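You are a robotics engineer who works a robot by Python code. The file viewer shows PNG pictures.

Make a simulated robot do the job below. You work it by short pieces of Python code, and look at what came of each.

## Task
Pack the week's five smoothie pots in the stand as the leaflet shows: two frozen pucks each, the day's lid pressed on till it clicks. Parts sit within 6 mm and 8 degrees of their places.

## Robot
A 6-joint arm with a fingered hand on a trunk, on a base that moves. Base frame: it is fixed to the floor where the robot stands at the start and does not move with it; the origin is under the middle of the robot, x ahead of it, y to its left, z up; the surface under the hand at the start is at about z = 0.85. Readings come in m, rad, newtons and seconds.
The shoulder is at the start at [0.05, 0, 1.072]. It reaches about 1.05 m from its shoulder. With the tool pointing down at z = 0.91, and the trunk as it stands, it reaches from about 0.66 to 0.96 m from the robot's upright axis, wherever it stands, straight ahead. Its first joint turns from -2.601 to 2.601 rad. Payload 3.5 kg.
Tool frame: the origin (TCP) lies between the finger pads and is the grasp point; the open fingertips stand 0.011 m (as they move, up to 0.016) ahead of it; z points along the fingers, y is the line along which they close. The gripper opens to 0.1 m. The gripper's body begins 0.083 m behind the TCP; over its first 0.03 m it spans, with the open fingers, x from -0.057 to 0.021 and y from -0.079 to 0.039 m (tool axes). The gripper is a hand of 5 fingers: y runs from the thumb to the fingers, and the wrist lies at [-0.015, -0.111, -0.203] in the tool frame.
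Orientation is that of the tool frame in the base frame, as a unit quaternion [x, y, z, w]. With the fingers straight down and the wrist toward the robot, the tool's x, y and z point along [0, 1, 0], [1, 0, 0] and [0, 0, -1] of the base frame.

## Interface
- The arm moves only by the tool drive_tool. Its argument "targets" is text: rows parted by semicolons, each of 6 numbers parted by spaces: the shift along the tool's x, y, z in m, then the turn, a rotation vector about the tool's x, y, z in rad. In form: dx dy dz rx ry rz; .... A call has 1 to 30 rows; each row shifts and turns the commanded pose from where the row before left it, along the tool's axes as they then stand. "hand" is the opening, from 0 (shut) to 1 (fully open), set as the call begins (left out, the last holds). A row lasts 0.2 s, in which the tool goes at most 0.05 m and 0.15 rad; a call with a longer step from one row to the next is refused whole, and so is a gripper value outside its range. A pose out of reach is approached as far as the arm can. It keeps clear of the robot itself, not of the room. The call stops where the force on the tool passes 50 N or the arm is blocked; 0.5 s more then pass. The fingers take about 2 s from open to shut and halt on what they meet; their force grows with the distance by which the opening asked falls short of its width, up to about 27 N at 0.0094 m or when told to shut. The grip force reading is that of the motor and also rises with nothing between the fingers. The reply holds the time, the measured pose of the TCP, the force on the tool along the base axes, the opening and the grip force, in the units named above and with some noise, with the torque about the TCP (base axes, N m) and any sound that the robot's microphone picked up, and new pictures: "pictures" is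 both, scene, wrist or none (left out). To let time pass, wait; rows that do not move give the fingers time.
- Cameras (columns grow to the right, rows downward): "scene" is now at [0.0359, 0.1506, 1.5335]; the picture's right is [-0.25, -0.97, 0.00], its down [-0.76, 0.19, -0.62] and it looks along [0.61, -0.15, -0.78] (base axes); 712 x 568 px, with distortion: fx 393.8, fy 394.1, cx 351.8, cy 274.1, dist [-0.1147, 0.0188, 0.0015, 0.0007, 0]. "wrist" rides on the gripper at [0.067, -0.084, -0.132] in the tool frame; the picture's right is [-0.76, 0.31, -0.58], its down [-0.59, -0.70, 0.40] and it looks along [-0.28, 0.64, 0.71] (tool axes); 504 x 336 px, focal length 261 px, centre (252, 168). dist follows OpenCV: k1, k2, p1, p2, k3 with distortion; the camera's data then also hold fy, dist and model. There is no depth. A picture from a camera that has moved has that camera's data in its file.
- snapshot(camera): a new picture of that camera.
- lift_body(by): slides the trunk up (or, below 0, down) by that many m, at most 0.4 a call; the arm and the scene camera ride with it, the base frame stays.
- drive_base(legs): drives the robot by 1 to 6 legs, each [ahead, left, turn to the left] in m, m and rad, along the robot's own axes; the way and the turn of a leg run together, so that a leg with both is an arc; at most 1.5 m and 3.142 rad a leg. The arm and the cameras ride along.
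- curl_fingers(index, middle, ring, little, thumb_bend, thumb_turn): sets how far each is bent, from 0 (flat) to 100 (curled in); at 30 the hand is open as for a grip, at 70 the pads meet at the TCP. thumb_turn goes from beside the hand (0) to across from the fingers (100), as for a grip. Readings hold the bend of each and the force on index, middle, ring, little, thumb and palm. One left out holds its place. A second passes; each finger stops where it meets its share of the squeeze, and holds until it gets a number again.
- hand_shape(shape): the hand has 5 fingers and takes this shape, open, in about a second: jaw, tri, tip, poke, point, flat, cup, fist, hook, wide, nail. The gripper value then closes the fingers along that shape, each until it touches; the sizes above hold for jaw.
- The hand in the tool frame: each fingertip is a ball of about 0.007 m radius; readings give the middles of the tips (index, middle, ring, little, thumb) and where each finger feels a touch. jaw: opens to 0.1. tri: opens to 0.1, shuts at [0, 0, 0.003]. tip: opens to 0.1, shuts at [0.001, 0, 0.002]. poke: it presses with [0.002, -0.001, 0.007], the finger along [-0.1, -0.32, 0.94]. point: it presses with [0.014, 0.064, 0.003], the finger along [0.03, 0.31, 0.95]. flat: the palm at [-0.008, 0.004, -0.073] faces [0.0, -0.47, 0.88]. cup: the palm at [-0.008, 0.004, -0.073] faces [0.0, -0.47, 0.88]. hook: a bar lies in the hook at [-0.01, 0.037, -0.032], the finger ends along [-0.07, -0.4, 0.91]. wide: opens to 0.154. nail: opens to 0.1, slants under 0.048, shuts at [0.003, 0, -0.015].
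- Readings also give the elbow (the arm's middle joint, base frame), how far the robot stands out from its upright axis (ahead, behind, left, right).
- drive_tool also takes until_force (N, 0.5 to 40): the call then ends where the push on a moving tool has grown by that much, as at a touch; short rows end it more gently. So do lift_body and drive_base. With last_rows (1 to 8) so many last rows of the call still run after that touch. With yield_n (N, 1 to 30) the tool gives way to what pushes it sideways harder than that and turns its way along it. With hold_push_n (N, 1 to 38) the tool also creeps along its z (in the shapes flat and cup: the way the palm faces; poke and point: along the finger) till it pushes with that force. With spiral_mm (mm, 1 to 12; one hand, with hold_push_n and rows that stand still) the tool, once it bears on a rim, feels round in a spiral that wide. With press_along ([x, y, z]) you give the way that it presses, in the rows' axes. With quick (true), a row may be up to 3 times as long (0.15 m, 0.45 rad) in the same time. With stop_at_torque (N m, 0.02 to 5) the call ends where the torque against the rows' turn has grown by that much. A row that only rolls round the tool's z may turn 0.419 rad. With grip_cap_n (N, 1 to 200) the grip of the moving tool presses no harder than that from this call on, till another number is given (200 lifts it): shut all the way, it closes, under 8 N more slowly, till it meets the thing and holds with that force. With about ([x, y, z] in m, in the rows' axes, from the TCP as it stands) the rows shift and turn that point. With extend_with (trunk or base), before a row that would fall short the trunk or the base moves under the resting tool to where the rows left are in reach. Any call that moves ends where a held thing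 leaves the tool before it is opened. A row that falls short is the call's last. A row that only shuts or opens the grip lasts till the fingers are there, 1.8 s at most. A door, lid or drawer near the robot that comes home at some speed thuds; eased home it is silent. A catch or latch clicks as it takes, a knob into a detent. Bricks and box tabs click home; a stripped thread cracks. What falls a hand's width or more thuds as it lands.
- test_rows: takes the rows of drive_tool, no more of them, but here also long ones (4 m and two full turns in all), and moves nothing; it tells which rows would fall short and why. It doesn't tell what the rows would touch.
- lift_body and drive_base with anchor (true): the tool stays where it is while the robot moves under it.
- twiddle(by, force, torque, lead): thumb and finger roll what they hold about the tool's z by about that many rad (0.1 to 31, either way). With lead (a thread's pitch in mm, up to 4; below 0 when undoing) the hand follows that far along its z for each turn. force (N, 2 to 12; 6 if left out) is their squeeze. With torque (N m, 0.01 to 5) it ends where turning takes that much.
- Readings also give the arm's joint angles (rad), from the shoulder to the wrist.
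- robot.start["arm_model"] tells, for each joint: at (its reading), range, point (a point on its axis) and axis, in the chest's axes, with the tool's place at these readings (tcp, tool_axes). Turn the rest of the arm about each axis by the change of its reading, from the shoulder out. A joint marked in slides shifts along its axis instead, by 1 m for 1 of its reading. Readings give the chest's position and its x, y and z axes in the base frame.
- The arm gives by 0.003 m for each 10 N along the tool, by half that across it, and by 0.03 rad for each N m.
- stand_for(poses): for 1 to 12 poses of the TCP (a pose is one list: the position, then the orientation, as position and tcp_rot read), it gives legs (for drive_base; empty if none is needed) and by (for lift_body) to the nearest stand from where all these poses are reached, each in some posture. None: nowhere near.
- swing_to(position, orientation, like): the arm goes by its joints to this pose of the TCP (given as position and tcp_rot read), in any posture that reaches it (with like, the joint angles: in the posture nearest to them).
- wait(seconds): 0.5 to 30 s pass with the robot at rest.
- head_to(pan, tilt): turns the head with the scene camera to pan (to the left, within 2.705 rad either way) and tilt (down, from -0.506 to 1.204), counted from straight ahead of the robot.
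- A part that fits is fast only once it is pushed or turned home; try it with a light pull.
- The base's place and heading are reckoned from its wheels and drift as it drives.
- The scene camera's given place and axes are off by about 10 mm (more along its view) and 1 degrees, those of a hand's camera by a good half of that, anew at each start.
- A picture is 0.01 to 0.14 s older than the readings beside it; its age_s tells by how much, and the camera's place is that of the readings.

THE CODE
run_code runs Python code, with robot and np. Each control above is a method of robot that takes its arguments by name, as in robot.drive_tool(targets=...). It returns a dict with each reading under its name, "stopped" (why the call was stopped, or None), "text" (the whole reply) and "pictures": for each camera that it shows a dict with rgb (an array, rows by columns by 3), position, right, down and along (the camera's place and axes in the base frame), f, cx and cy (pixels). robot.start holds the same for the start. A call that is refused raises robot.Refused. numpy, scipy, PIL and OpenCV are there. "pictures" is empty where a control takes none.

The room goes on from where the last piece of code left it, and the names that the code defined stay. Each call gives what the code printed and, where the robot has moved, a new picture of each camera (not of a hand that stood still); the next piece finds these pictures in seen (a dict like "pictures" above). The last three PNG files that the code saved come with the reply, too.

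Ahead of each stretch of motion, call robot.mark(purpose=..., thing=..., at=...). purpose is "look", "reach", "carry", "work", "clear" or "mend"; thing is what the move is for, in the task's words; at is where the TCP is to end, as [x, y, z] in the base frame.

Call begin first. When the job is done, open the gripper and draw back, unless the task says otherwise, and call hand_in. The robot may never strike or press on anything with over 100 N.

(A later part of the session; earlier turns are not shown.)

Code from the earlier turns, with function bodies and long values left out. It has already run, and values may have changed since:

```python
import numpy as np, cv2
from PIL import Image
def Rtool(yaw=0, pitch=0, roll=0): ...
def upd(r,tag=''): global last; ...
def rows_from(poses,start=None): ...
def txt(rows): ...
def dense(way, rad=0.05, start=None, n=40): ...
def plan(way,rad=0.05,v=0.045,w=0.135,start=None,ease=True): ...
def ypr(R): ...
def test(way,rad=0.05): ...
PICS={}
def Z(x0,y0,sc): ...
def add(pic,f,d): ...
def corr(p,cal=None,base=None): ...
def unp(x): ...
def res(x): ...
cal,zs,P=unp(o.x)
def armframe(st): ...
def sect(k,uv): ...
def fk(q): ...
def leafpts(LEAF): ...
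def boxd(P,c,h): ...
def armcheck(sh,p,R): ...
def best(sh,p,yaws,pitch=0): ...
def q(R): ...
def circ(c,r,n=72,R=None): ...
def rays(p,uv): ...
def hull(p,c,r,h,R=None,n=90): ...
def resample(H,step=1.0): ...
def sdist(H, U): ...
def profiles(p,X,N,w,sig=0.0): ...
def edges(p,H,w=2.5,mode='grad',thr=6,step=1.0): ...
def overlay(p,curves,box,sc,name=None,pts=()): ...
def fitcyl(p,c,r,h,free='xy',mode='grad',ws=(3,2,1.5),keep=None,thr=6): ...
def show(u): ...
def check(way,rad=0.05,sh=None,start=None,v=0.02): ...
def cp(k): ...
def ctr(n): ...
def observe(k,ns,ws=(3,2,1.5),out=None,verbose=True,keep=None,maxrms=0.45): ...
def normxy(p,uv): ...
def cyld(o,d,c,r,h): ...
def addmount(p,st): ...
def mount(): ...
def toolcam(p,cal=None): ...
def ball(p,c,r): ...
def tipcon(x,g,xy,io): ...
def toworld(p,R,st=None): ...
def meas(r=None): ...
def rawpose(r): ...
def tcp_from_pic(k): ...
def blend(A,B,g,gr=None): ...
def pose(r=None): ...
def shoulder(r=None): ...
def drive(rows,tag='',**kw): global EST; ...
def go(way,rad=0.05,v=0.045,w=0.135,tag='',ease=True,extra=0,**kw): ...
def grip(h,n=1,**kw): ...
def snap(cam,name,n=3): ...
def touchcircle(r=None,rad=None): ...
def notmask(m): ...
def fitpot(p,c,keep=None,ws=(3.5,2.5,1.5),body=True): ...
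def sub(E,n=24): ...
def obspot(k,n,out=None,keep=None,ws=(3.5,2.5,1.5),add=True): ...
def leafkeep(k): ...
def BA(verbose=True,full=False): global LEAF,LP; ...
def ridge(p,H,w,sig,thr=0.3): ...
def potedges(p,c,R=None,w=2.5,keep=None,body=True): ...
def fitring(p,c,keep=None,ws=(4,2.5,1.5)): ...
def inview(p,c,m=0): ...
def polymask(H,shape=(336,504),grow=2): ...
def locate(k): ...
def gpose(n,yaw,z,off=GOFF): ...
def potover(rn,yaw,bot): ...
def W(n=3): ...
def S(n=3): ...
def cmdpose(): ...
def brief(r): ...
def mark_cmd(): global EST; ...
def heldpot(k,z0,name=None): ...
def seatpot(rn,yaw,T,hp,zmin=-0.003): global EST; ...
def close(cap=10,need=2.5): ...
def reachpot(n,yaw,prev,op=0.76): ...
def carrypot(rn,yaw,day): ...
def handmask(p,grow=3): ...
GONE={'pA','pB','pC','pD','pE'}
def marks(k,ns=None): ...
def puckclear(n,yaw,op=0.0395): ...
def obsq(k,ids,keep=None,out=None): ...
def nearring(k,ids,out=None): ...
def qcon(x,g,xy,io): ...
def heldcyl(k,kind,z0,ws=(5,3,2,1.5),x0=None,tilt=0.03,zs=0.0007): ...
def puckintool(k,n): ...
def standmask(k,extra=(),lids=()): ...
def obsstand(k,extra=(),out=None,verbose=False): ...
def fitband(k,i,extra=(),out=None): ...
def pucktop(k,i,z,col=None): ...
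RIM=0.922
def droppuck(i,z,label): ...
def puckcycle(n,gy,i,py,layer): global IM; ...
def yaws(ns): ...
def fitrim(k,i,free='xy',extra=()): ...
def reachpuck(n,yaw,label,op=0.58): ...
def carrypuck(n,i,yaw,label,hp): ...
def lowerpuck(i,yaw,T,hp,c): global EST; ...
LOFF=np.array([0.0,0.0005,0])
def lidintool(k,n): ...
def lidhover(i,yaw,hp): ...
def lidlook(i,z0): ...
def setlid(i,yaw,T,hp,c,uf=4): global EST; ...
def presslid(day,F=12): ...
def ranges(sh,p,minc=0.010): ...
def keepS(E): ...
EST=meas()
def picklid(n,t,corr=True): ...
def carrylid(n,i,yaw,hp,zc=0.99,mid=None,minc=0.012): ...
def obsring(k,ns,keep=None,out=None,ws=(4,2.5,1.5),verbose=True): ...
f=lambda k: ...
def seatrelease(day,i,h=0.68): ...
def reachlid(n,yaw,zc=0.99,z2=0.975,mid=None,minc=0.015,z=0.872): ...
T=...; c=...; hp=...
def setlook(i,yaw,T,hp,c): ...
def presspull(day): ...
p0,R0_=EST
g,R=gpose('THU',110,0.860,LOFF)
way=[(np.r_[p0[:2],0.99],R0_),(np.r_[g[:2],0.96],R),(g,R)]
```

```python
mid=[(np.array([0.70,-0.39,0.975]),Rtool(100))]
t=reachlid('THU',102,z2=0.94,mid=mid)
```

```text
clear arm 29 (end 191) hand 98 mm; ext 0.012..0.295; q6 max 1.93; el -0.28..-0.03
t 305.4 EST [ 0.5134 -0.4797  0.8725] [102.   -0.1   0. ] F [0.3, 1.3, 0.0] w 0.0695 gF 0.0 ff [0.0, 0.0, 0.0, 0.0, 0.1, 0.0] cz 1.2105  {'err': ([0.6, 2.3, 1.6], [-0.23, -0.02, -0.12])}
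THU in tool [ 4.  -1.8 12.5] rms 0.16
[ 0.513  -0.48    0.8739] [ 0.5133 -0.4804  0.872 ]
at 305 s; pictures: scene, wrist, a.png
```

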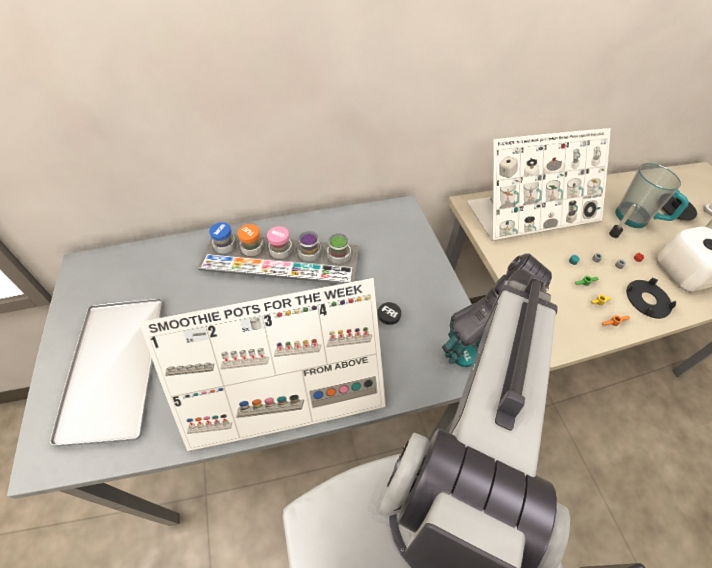

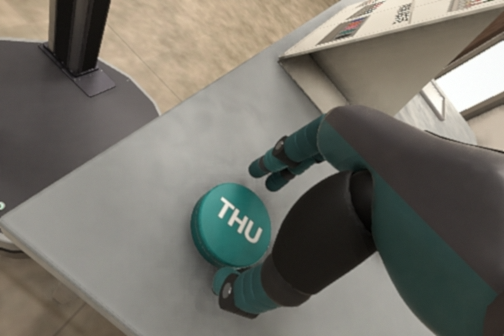

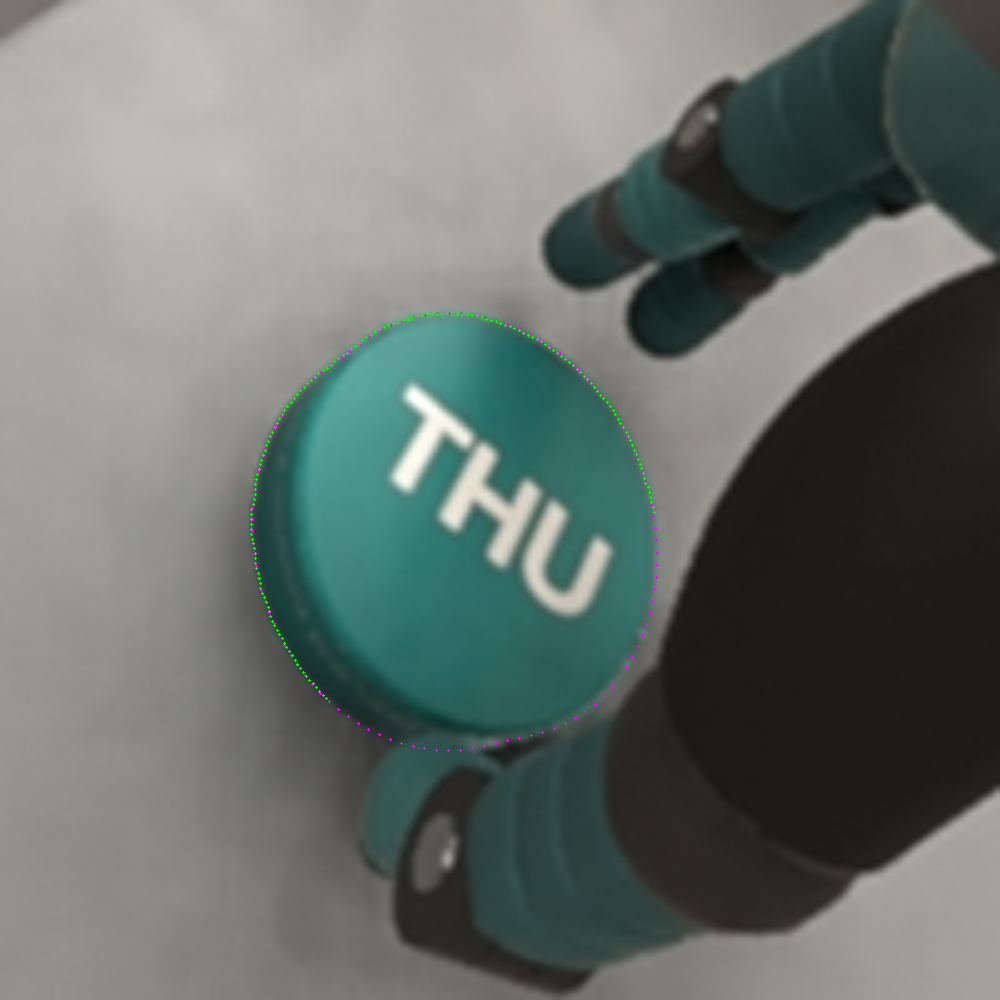

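```python
def picklid(n,t,corr=True):
    dx=np.clip(t[0]-0.0003,-0.004,0.004)*0.9 if corr else 0
    rows=np.array([[dx*.6,0,.004,0,0,0],[dx*.4,0,.003,0,0,0]]+[[0,0,.002,0,0,0]]*5)
    r=drive(rows,until_force=2); brief(r); print('  cmd',cmdpose(),r['touch'] if 'touch' in r else '')
    if not r['stopped']: print('no touch')
    r=close(14,4); k=W(); hp=heldcyl(k,'lid',0.0003)
    overlay(toolcam(PICS[k]),[hp[3]],(140,140,320,320),5,'a.png',[hp[4]]); return hp
hp=picklid('THU',t)
```

```text
t 307.3 EST [ 0.5115 -0.4814  0.8624] [101.9  -0.2   0. ] F [-0.5, 0.2, -0.2] w 0.0691 gF 0.1 ff [0.0, 0.1, 0.1, 0.1, 0.5, 0.0] cz 1.2105 STOP stopped in row 7: the force on the tool changed by as much as was aske {'err': ([1.2, -1.0, 6.9], [-0.14, -0.01, -0.07])}
  cmd [ 0.5098 -0.4806  0.8609] [None, None, None, None, [0.0043, -0.0452, 0.0116]]
t 308.8 EST [ 0.5115 -0.4814  0.8624] [101.9  -0.2  -0. ] F [-0.1, 0.0, 0.8] w 0.0515 gF 13.8 ff [6.3, 7.2, 0.1, 0.0, 13.5, 0.0] cz 1.2105  {'mean force': [-0.12, -0.21, 0.67], 'err': ([-0.0, -0.1, 0.1], [0.01, -0.11, 0.0])}
   tips [0.0089, 0.0321, 0.0043] [-0.0083, 0.0319, 0.0033] [0.0001, -0.0352, 0.0024]
held lid top [ 0.4 -1.6  0.4] bottom [ 0.4 -1.5 13.1] tilt [-0.6 -0.4] tips [ 0.5 -0.8] n 155 155 rms 0.12
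at 309 s; pictures: scene, wrist, a.png
```

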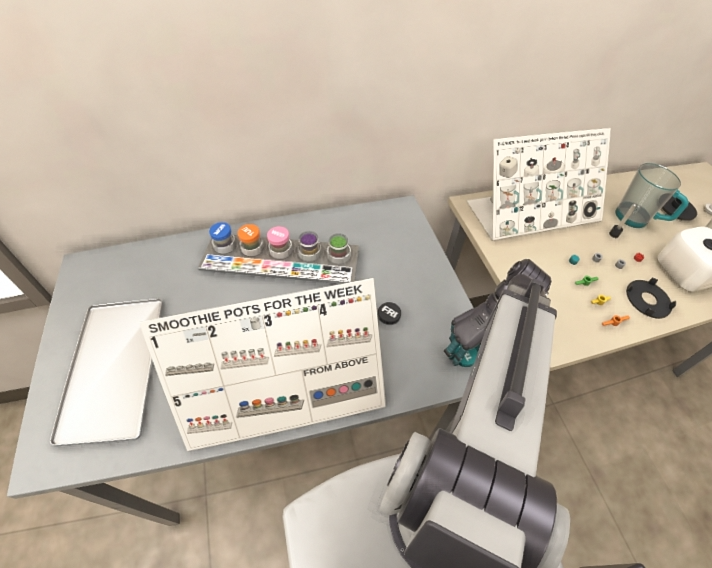

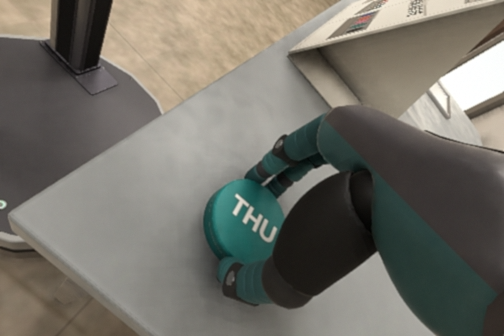

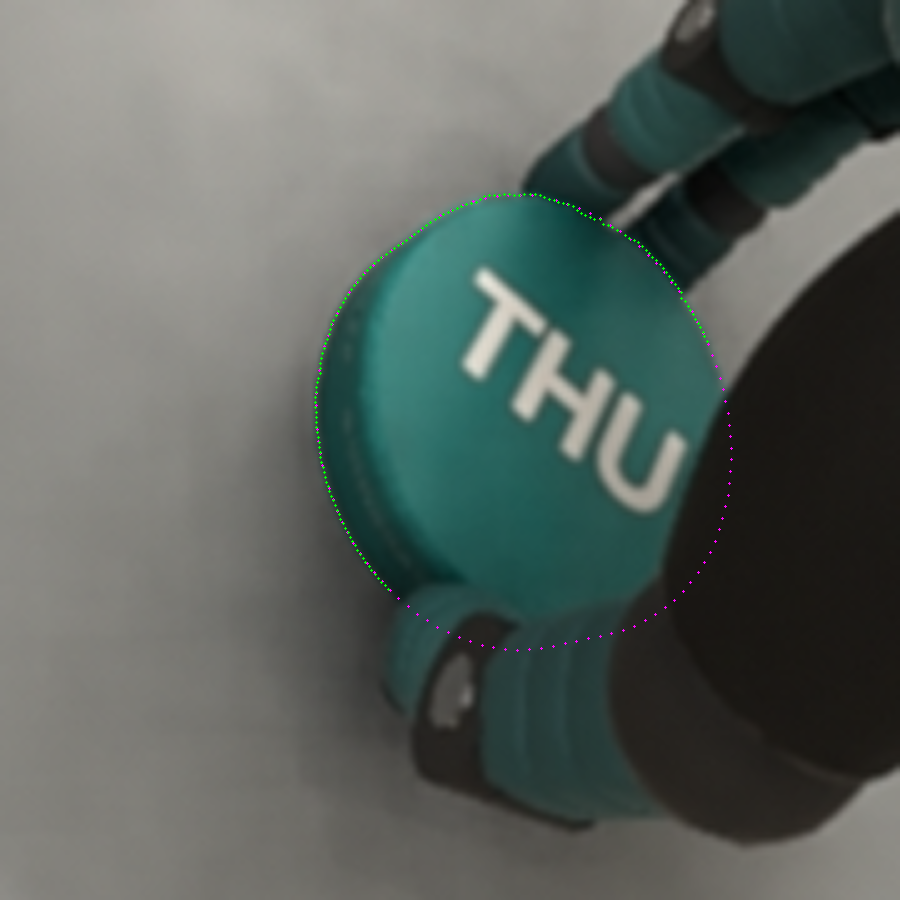

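```python
def carrylid(n,i,yaw,hp,zc=0.99,mid=None,minc=0.012,z1=None):
    mark_cmd(); tgt,R=lidhover(i,yaw,hp); p0,R0_=EST
    way=[(np.r_[p0[:2],z1 or zc],R0_)]+(mid or [])+[(np.r_[tgt[:2],zc],R),(tgt,R)]
    rad=[0.06]+[0.08]*len(mid or [])+[0.03]
    o=check(way,rad)
    if o[:,:2].min()<minc or o[:,2].max()>0.329 or o[:,2].min()<0.003 or o[:,3].max()>1.99: print('NOT MOVING'); return None
    robot.mark(purpose='carry',thing='the %s lid'%n,at=[tgt[0],tgt[1],0.928])
    r=go(way,rad,v=0.035); GONE.add(n); return r
r=carrylid('THU',3,105,hp,mid=[(np.array([0.70,-0.39,0.975]),Rtool(102))],z1=0.94)
if r is not None: T,hp,c=lidlook(3,0.0005)
```

```text
clear arm 30 (end 30) hand 99 mm; ext 0.010..0.277; q6 max 1.93; el -0.26..-0.03
t 313.7 EST [ 0.901  -0.1785  0.9501] [105.1   0.1   0. ] F [-0.7, -0.4, -0.1] w 0.05 gF 13.9 ff [7.4, 8.0, 0.1, 0.0, 15.4, 0.1] cz 1.2111  {'err': ([0.3, -0.5, -3.5], [0.1, 0.13, 0.22])}
held lid top [ 0.6 -2.2  0.8] bottom [ 0.5 -2.1 13.5] tilt [-0.6 -0.4] tips [ 0.5 -1. ] n 126 133 rms 0.34
locate W111 [ 0.8 -1.5  1.5 -0.2 -0.3  0.2] n 2
band q3 off ring [ 0.  -1.9] n 64 rms 0.26
W111 pic [ 0.9018 -0.1803  0.9504] [105.3   0.1   0.1] cmd [ 0.9002 -0.1777  0.9499] lid-pot [ 0.9678 -1.0832 14.9286] q-map [-0.1 -1.5] lid axis deg [-0.1 -0.8]
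at 314 s; pictures: scene, wrist, a.png
```

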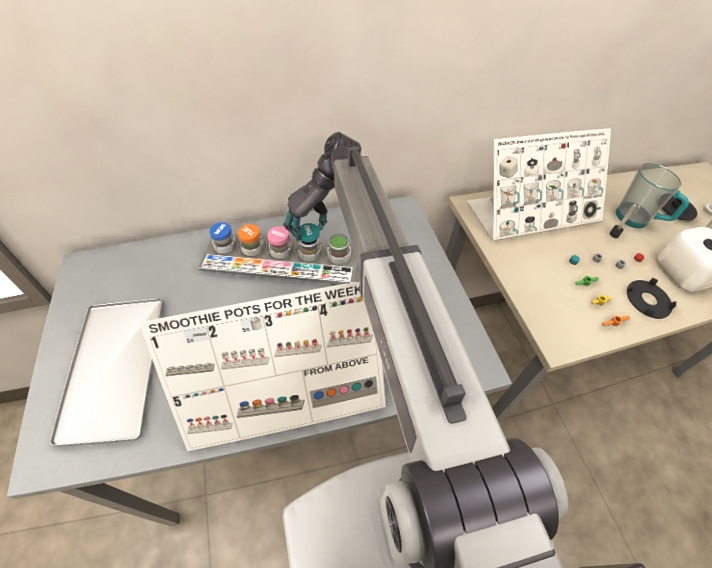

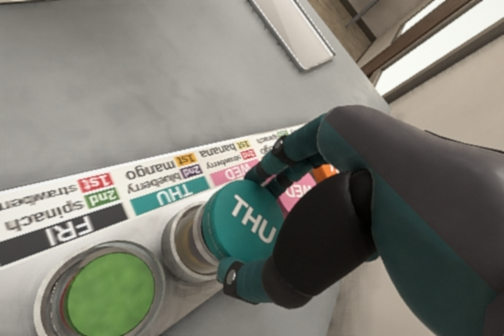

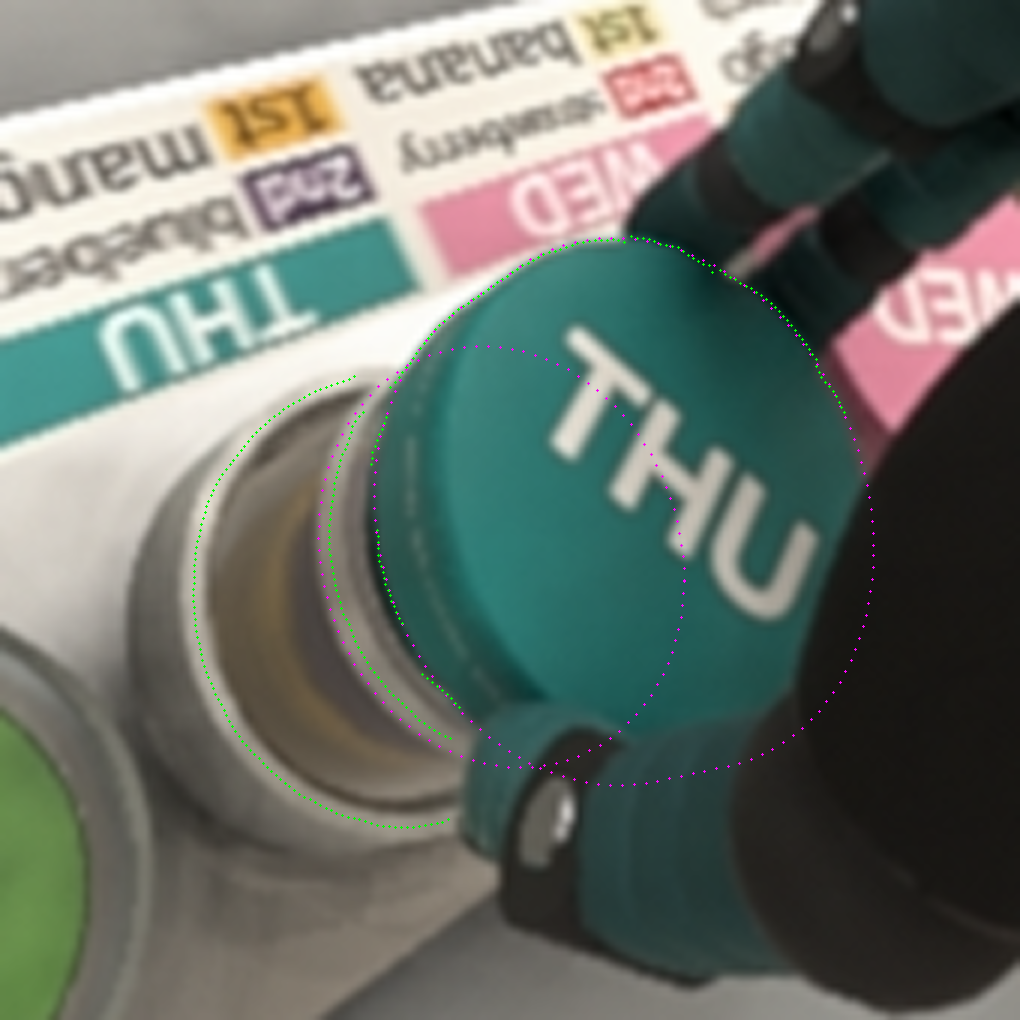

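```python
r=setlook(3,105,T,hp,c)
```

```text
target (lid edge at rim) [ 0.9009 -0.1785  0.9355]
t 316.4 EST [ 0.9008 -0.177   0.9281] [104.8  -0.1   0.1] F [-0.5, -1.2, 0.0] w 0.05 gF 13.5 ff [7.5, 8.1, 0.1, 0.0, 15.5, 0.0] cz 1.211 STOP stopped in row 11: the force on the tool changed by as much as was ask {'heard': 'snap', 'err': ([-0.0, 1.5, 5.6], [-0.13, 0.1, -0.24])}
   torque [-0.06, -0.05, -0.01] tips [0.0093, 0.0317, 0.0038] [-0.0086, 0.0316, 0.0042] [0.001, -0.0347, 0.0026]
[ 0.9004 -0.1777  0.9289] [ 0.018  0.248  0.276  1.653 -0.106]
held lid top [ 0.9 -2.1  0.8] bottom [ 0.8 -2.  13.5] tilt [-0.5 -0.6] tips [ 0.5 -0.7] n 139 145 rms 0.23
lid edge - rim -0.007433887473307865
at 316 s; pictures: scene, wrist, a.png
```

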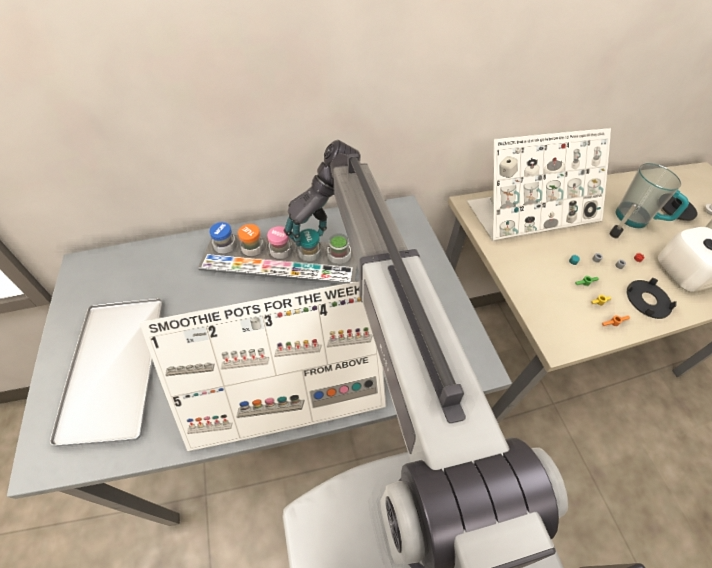

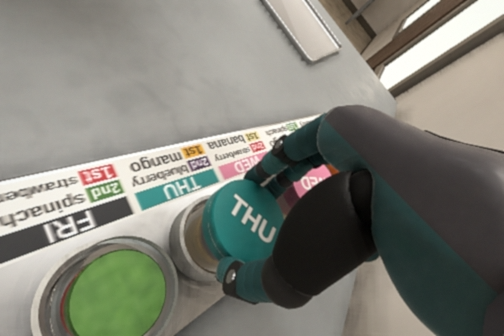

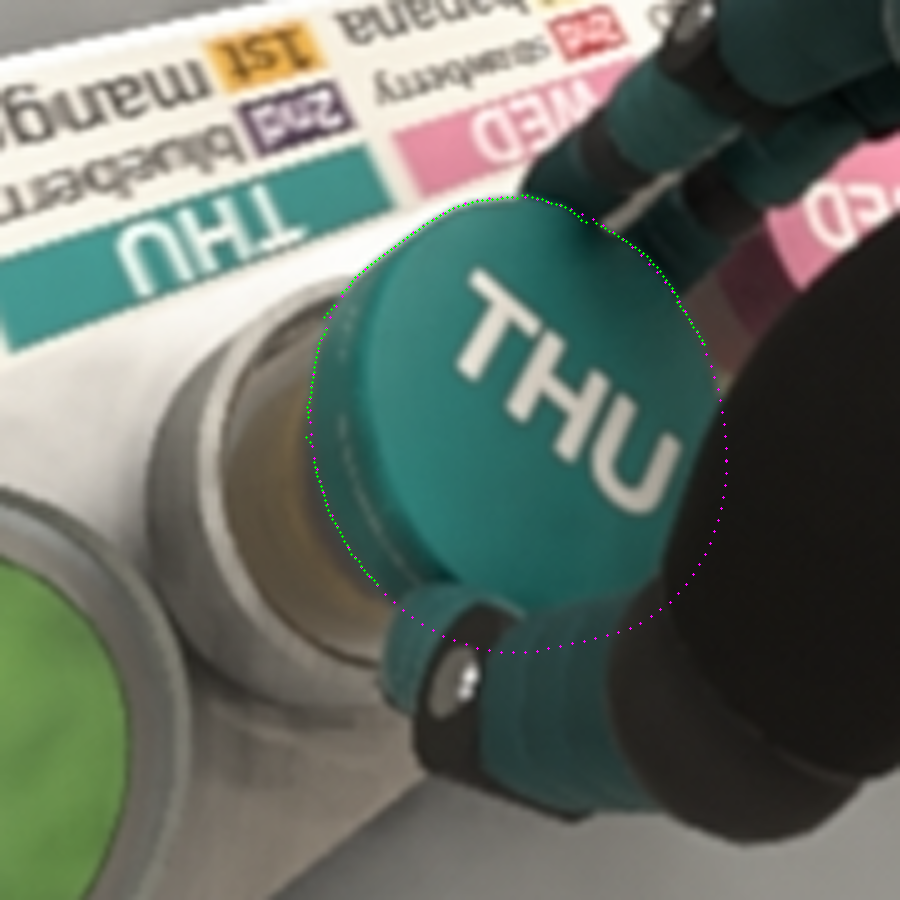

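```python
r=presspull('THU')
```

```text
t 317.8 EST [ 0.9006 -0.1771  0.922 ] [104.8  -0.1   0.1] F [-0.1, -1.0, 11.1] w 0.05 gF 14.1 ff [7.2, 8.9, 0.0, 0.0, 17.3, 0.0] cz 1.2103  {'err': ([-0.9, -0.3, 4.7], [0.11, 0.01, -0.0])}
   torque [-0.02, 0.03, 0.0] tips [0.0093, 0.0317, 0.0038] [-0.0086, 0.0316, 0.0042] [0.001, -0.0347, 0.0026] cmd [ 0.9004 -0.1777  0.9209]
t 319.0 EST [ 0.9007 -0.1773  0.935 ] [104.8  -0.    0.1] F [0.6, 0.1, -2.0] w 0.0504 gF 13.8 ff [7.5, 7.3, 0.0, 0.1, 14.4, 0.1] cz 1.2113  {'mean force': [-0.29, 0.31, -1.15], 'err': ([0.3, -0.8, 0.6], [0.07, 0.01, 0.11])}
[ 0.9008 -0.1779  0.9354] [ 0.9    -0.1775  0.934 ]
at 319 s; pictures: scene, wrist, a.png
```

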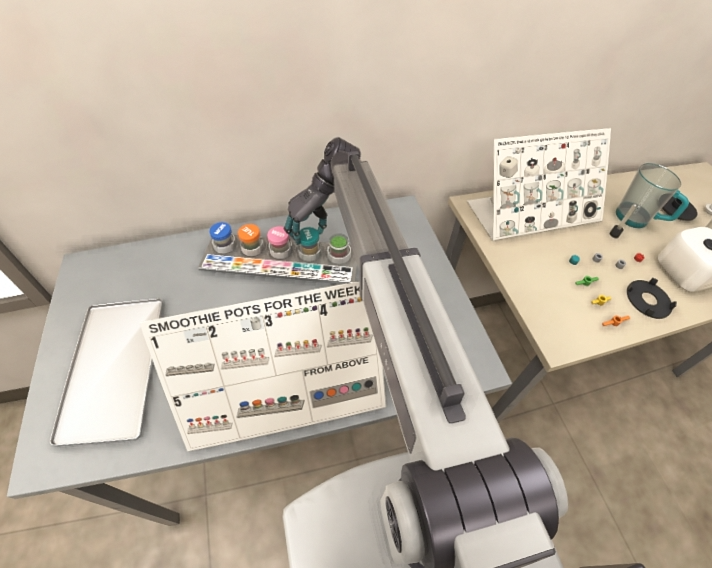

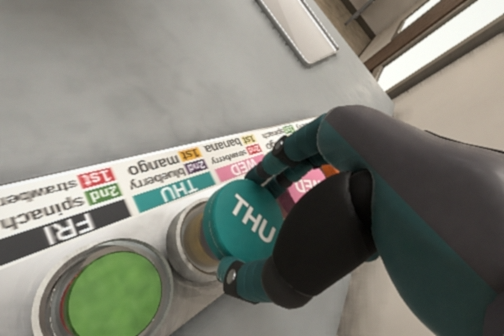

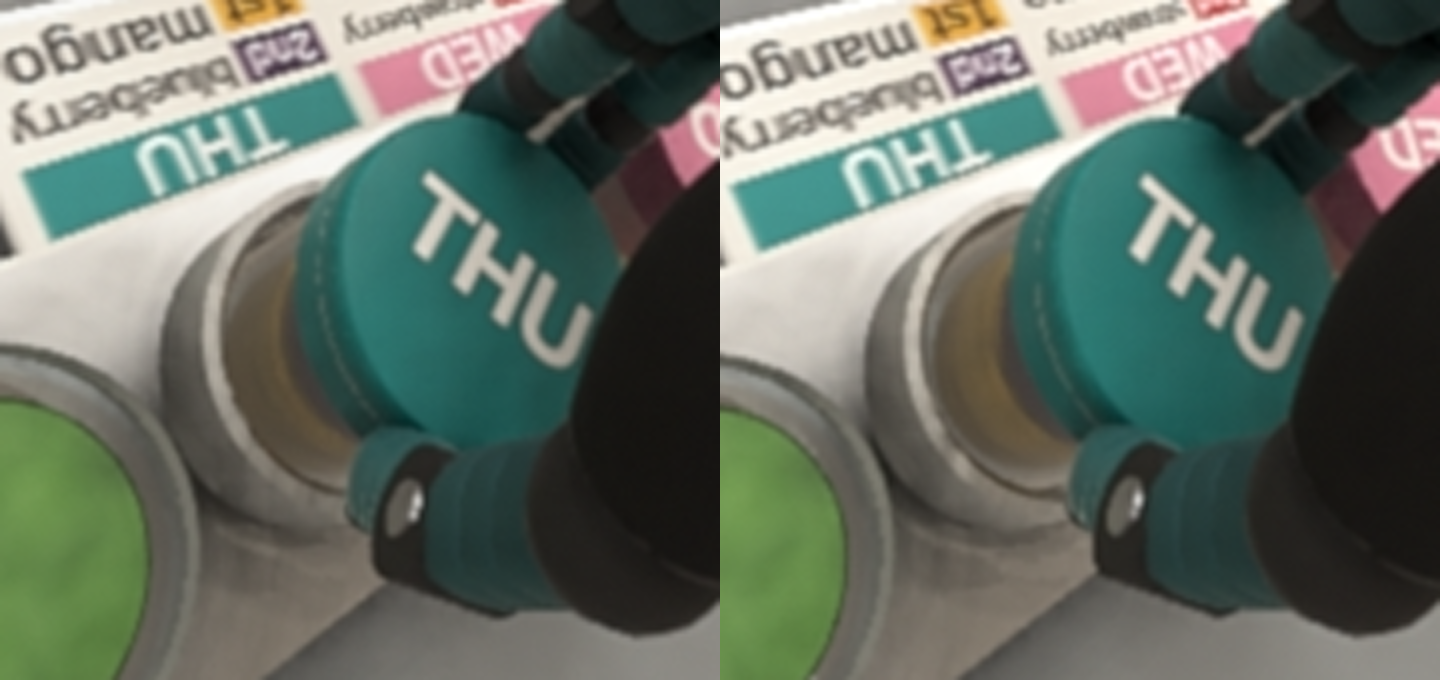

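```python
r=seatrelease('THU',3)
for y in (70,80,85,90,95,100): print(y,np.round(armcheck(shoulder(),np.r_[P['q4'][:2],0.921],Rtool(y)),3))
t=reachlid('FRI',88,z2=0.965,mid=[(np.array([0.77,-0.31,0.985]),Rtool(93))])
```

```text
t 320.9 EST [ 0.9003 -0.1776  0.9275] [104.9   0.    0.1] F [-0.2, -1.2, 1.0] w 0.0503 gF 14.2 ff [7.9, 7.5, 0.0, 0.0, 15.2, 0.0] cz 1.2113 STOP stopped in row 5: the force on the tool changed by as much as was aske {'err': ([-0.3, -0.3, 2.5], [0.04, 0.01, 0.07])}
[ 0.9004 -0.1774  0.9261]
t 322.9 EST [ 0.9005 -0.1775  0.9274] [104.9   0.    0.1] F [-0.9, -0.3, 0.5] w 0.0701 gF 0.1 ff [0.0, 0.0, 0.0, 0.0, 0.0, 0.1] cz 1.2113  {'mean force': [-0.27, -0.19, 0.79], 'err': ([0.4, 0.4, -0.3], [0.0, 0.0, 0.0])}
   tips [0.0086, 0.0412, 0.0034] [-0.0097, 0.0414, 0.0042] [-0.0007, -0.0419, 0.0029]
70 [ 0.025  0.184  0.191  1.348 -0.131]
80 [ 0.026  0.198  0.21   1.456 -0.127]
85 [ 0.025  0.204  0.22   1.508 -0.126]
90 [ 0.024  0.211  0.229  1.559 -0.124]
95 [ 0.023  0.218  0.238  1.609 -0.122]
100 [ 0.022  0.226  0.247  1.658 -0.121]
clear arm 28 (end 86) hand 76 mm; ext 0.044..0.273; q6 max 1.72; el -0.26..-0.03
t 326.0 EST [ 0.6637 -0.3414  0.8723] [88.1 -0.   0. ] F [-0.6, -0.4, -0.7] w 0.0701 gF 0.2 ff [0.1, 0.0, 0.0, 0.0, 0.1, 0.0] cz 1.2112  {'err': ([-0.6, -0.4, 0.9], [0.0, 0.11, 0.21])}
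FRI in tool [ 1.4  0.5 11.6] rms 0.12
[ 0.6639 -0.3412  0.8712] [ 0.6639 -0.3413  0.872 ]
at 326 s; pictures: scene, wrist, a.png
```

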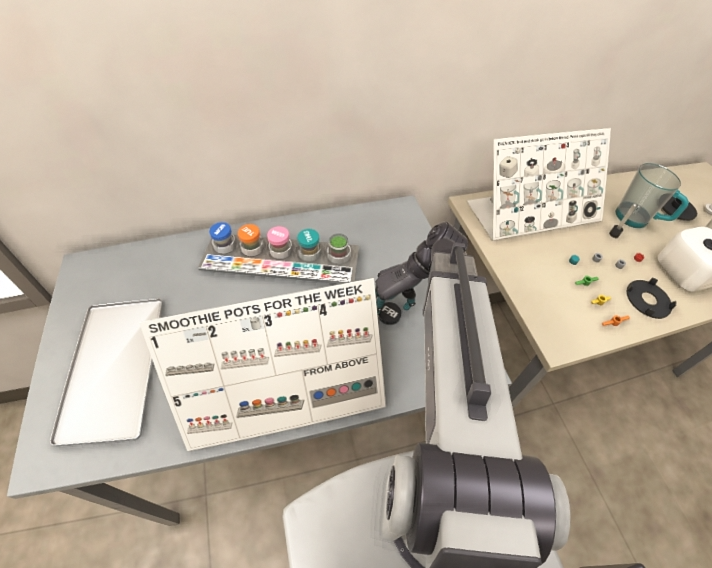

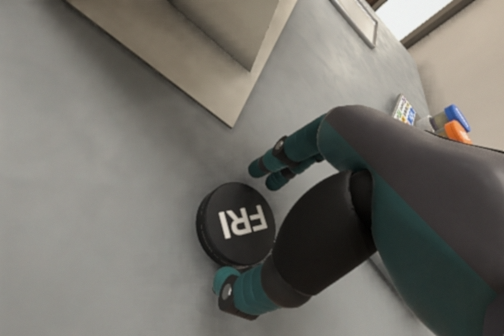

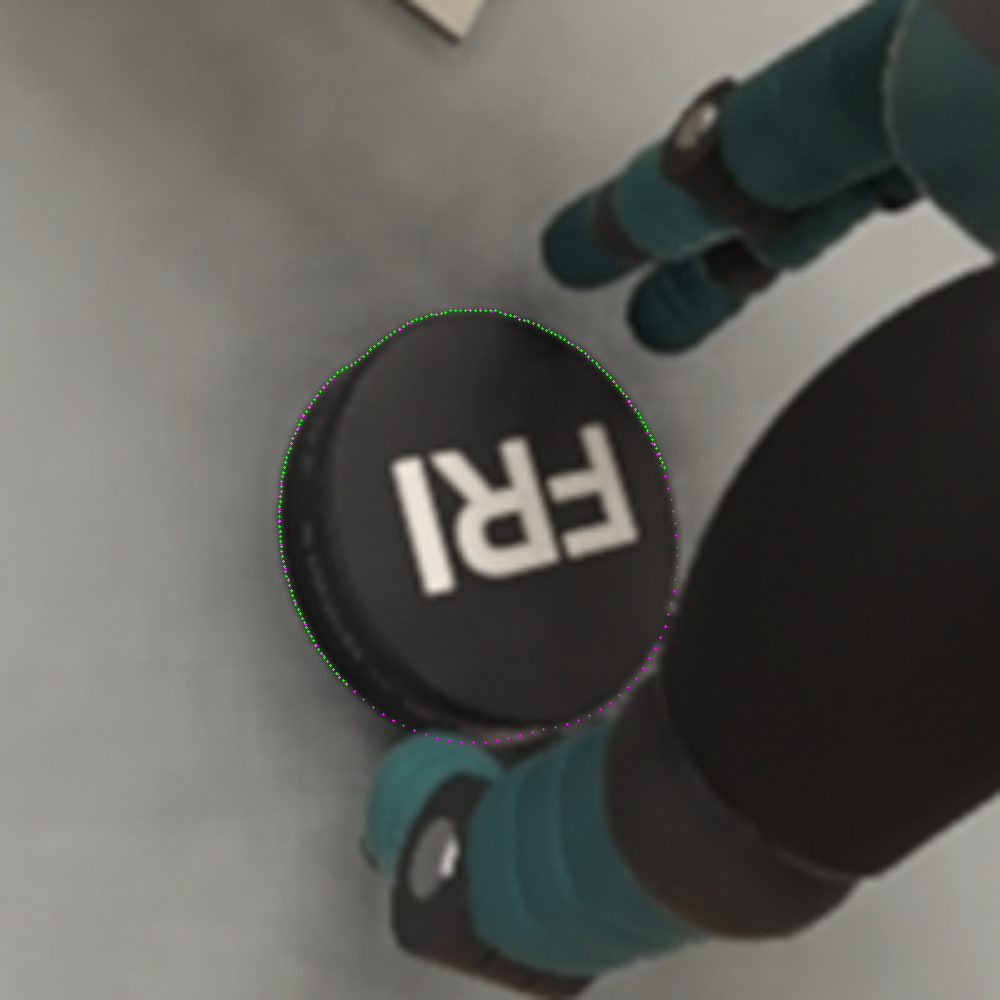

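```python
hp=picklid('FRI',t)
```

```text
t 327.7 EST [ 0.6628 -0.3423  0.8615] [88.2 -0.   0.1] F [-0.2, 0.2, -0.7] w 0.0701 gF 0.0 ff [0.0, 0.0, 0.0, 0.1, 0.2, 0.1] cz 1.2111 STOP stopped in row 6: the force on the tool changed by as much as was aske {'err': ([0.1, -0.9, 6.2], [0.0, 0.07, 0.13])}
  cmd [ 0.6629 -0.3412  0.8598] 
t 329.4 EST [ 0.6628 -0.3424  0.8617] [88.2 -0.   0.1] F [0.5, -0.3, 1.5] w 0.0519 gF 13.9 ff [7.8, 7.3, 0.0, 0.1, 15.9, 0.0] cz 1.2112  {'mean force': [-0.18, -0.33, 1.12], 'err': ([-0.1, -0.1, 0.5], [-0.11, 0.0, 0.0])}
   tips [0.0094, 0.0321, 0.0044] [-0.0096, 0.0308, 0.0035] [-0.0007, -0.0352, 0.0026]
held lid top [ 1.9 -1.5  0.4] bottom [ 1.8 -1.5 13.1] tilt [-0.1 -0.4] tips [ 0.5 -1.1] n 142 148 rms 0.10
at 329 s; pictures: scene, wrist, a.png
```

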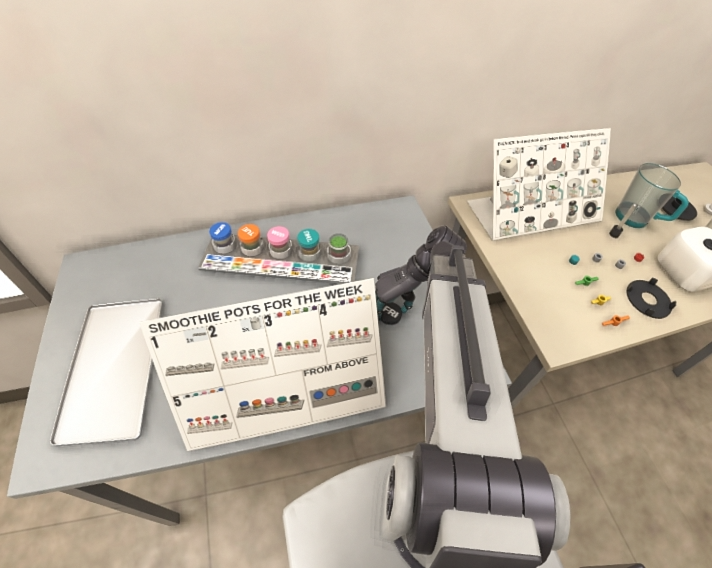

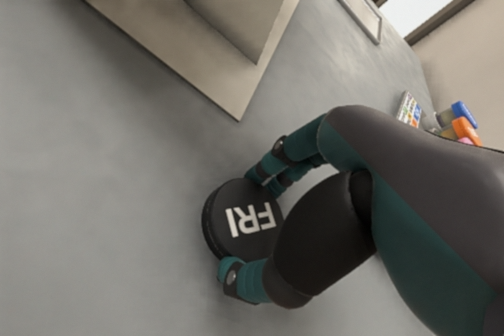

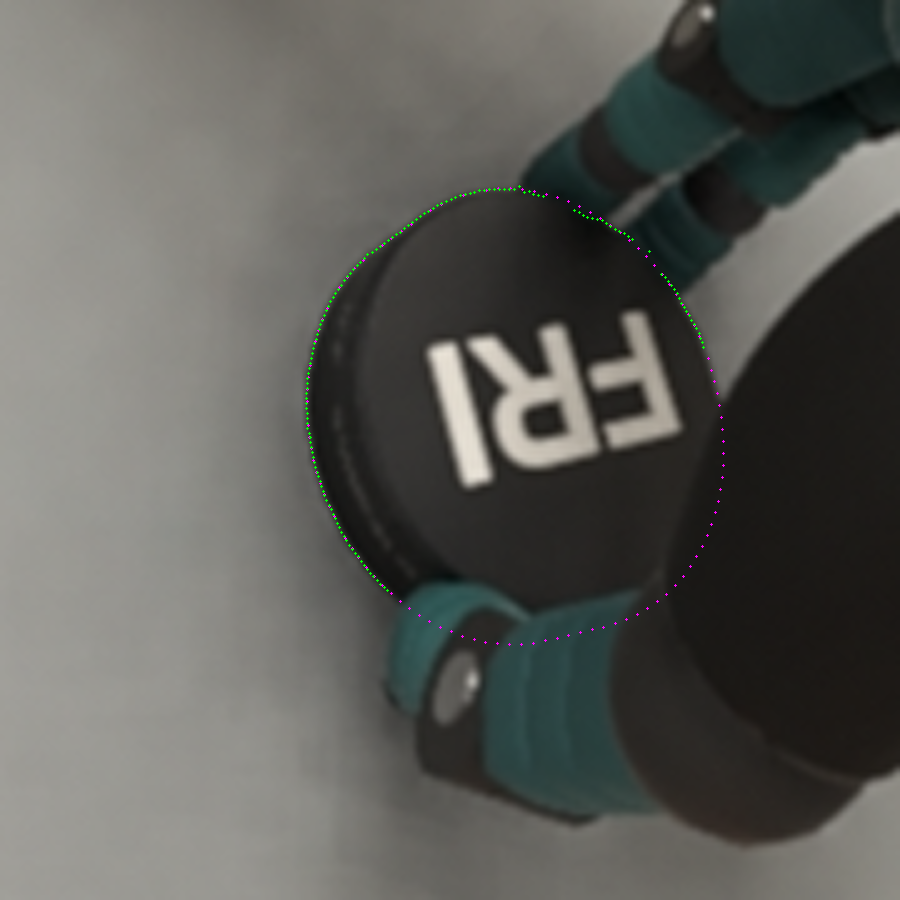

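```python
r=carrylid('FRI',4,95,hp,zc=0.985,z1=0.965)
if r is not None: T,hp,c=lidlook(4,0.0005)
```

```text
clear arm 33 (end 33) hand 77 mm; ext 0.045..0.237; q6 max 1.69; el -0.24..-0.04
t 332.1 EST [ 0.8759 -0.2555  0.9523] [94.9 -0.  -0. ] F [0.0, -0.2, -0.6] w 0.0513 gF 14.4 ff [7.9, 7.3, 0.0, 0.1, 15.1, 0.0] cz 1.2103  {'err': ([0.4, -1.9, 3.9], [-0.11, -0.12, -0.25])}
held lid top [ 2.3 -1.9  0.6] bottom [ 2.1 -1.7 13.3] tilt [-0.8 -1. ] tips [ 0.5 -0.8] n 113 125 rms 0.21
locate W117 [ 1.2 -0.4 -0.5 -0.2 -0.2 -0.2] n 1
band q4 off ring [ 0.1 -0.8] n 76 rms 0.37
W117 pic [ 0.8774 -0.2576  0.9545] [94.8 -0.2 -0.2] cmd [ 0.876  -0.2554  0.9521] lid-pot [ 1.7761 -1.8104 19.1189] q-map [-0.4 -1. ] lid axis deg [-1.1 -0.7]
at 332 s; pictures: scene, wrist, a.png
```

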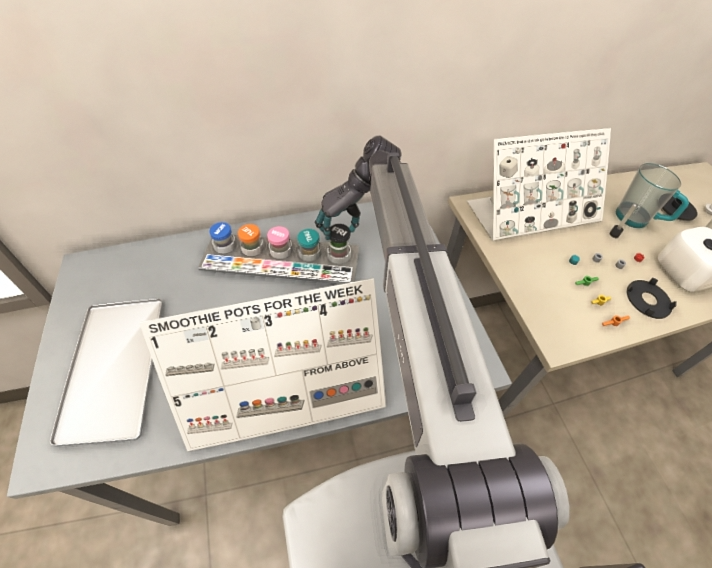

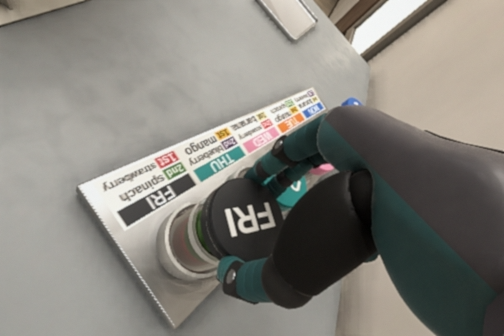

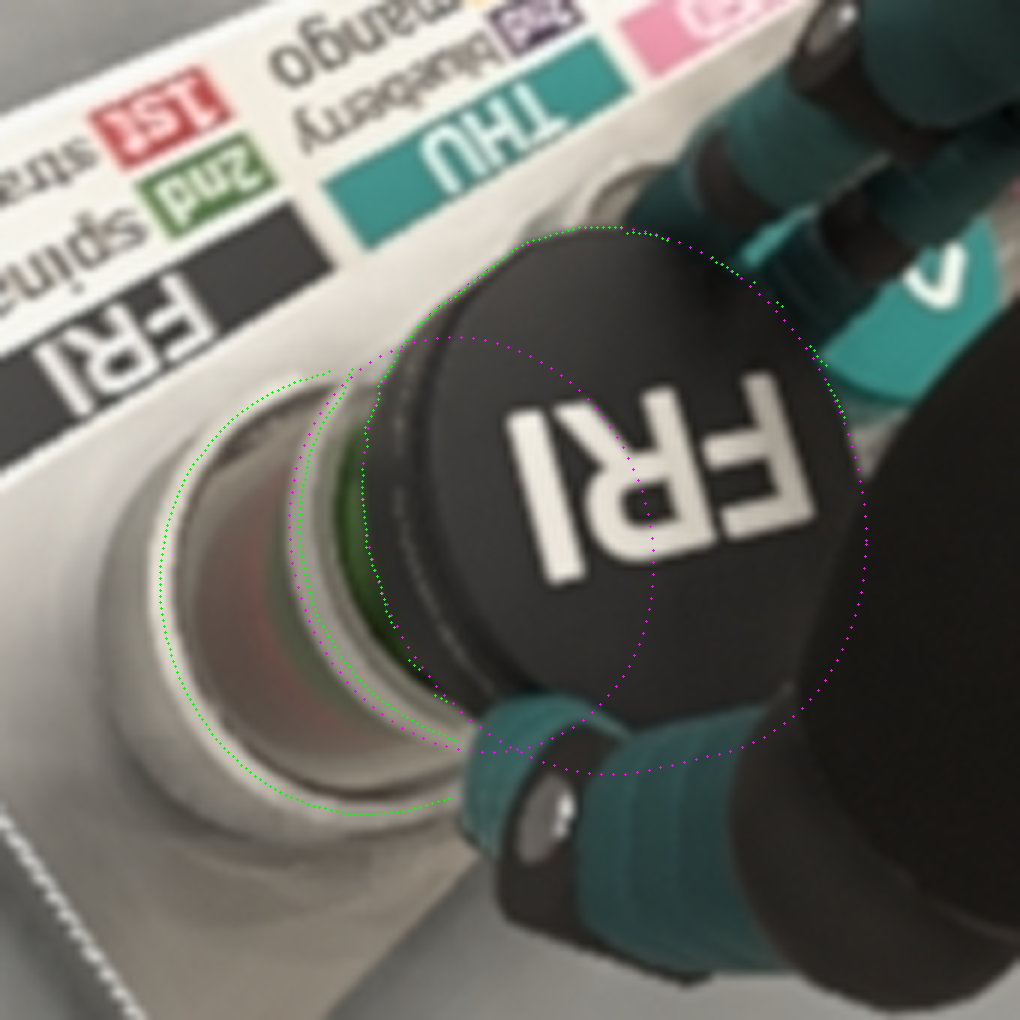

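```python
r=setlook(4,95,T,hp,c)
```

```text
target (lid edge at rim) [ 0.8758 -0.2553  0.9353]
t 335.0 EST [ 0.8756 -0.2545  0.9281] [94.6 -0.2 -0.2] F [-1.7, -1.1, 1.3] w 0.051 gF 14.1 ff [7.8, 6.8, 0.0, 0.1, 15.6, 0.1] cz 1.2103 STOP stopped in row 12: the force on the tool changed by as much as was ask {'heard': 'snap', 'err': ([-0.2, 0.7, 5.8], [-0.22, -0.24, -0.37])}
   torque [-0.05, 0.01, -0.01] tips [0.0094, 0.0321, 0.0044] [-0.0084, 0.0311, 0.0047] [0.0012, -0.0347, 0.0028]
[ 0.8756 -0.2544  0.9271] [ 0.024  0.217  0.237  1.609 -0.11 ]
held lid top [ 2.8 -1.6  0.8] bottom [ 2.8 -1.6 13.5] tilt [0.1 0.1] tips [ 0.5 -0.8] n 135 139 rms 0.12
lid edge - rim -0.007398077534713776
at 335 s; pictures: scene, wrist, a.png
```

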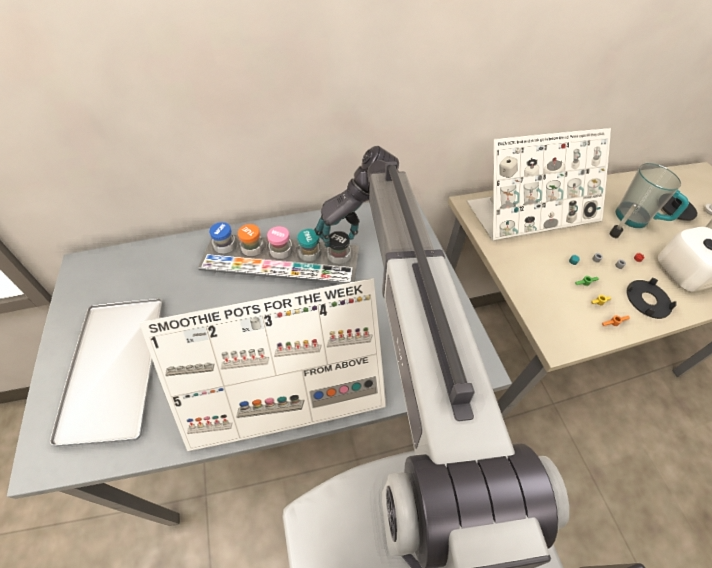

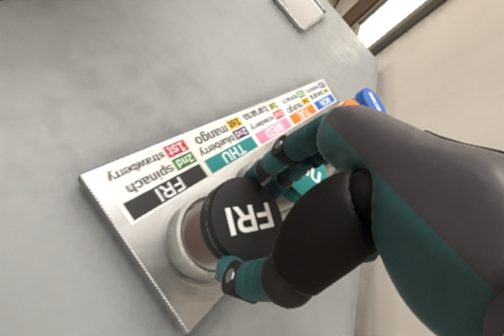

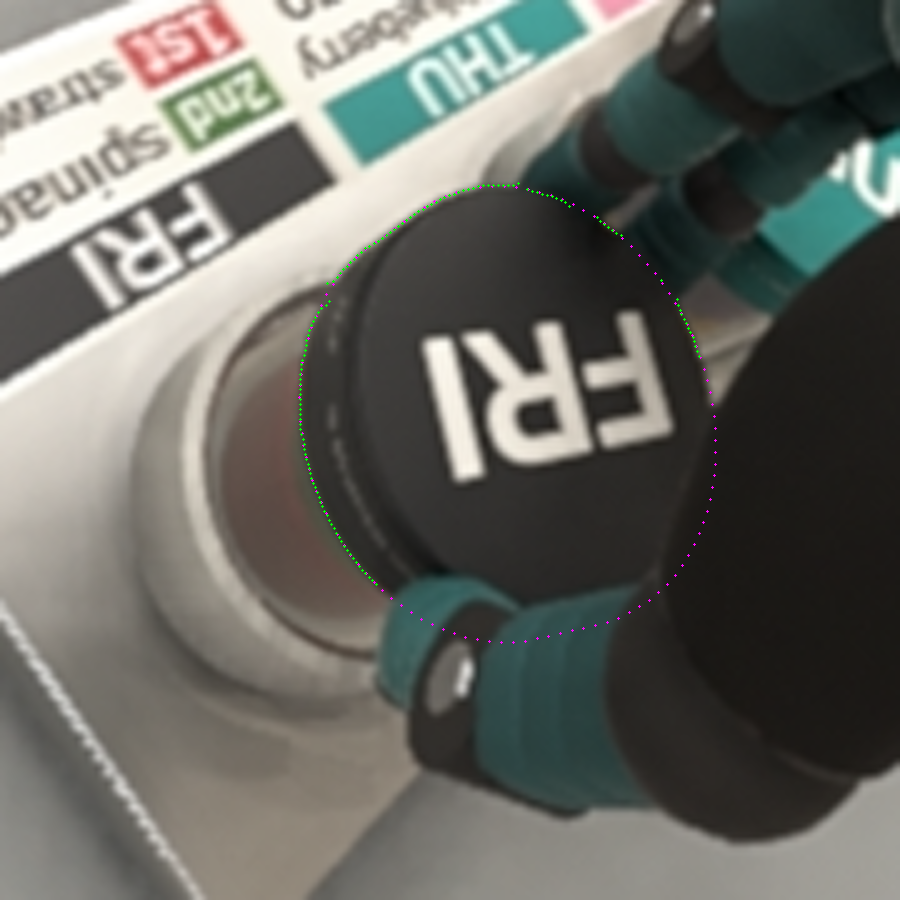

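```python
r=presspull('FRI')
```

```text
t 336.3 EST [ 0.8762 -0.2543  0.9257] [94.6 -0.1 -0.2] F [-2.4, -1.1, 12.0] w 0.0511 gF 13.7 ff [8.2, 8.1, 0.1, 0.1, 17.1, 0.0] cz 1.2106  {'err': ([0.6, 0.2, 5.1], [0.11, 0.0, 0.0])}
   torque [0.03, 0.04, 0.01] tips [0.0105, 0.032, 0.0046] [-0.0084, 0.0311, 0.0047] [0.0012, -0.0347, 0.0028] cmd [ 0.8757 -0.2544  0.9201]
t 337.8 EST [ 0.875  -0.2542  0.9343] [94.6 -0.1 -0.2] F [0.6, 0.6, -1.4] w 0.0509 gF 14.3 ff [7.7, 7.1, 0.0, 0.1, 14.7, 0.0] cz 1.2105  {'mean force': [-0.17, 0.0, -1.34], 'err': ([-1.1, 0.1, -5.0], [0.0, 0.0, 0.0])}
[ 0.875  -0.2542  0.9343] [ 0.8759 -0.2543  0.933 ]
at 338 s; pictures: scene, wrist, a.png
```

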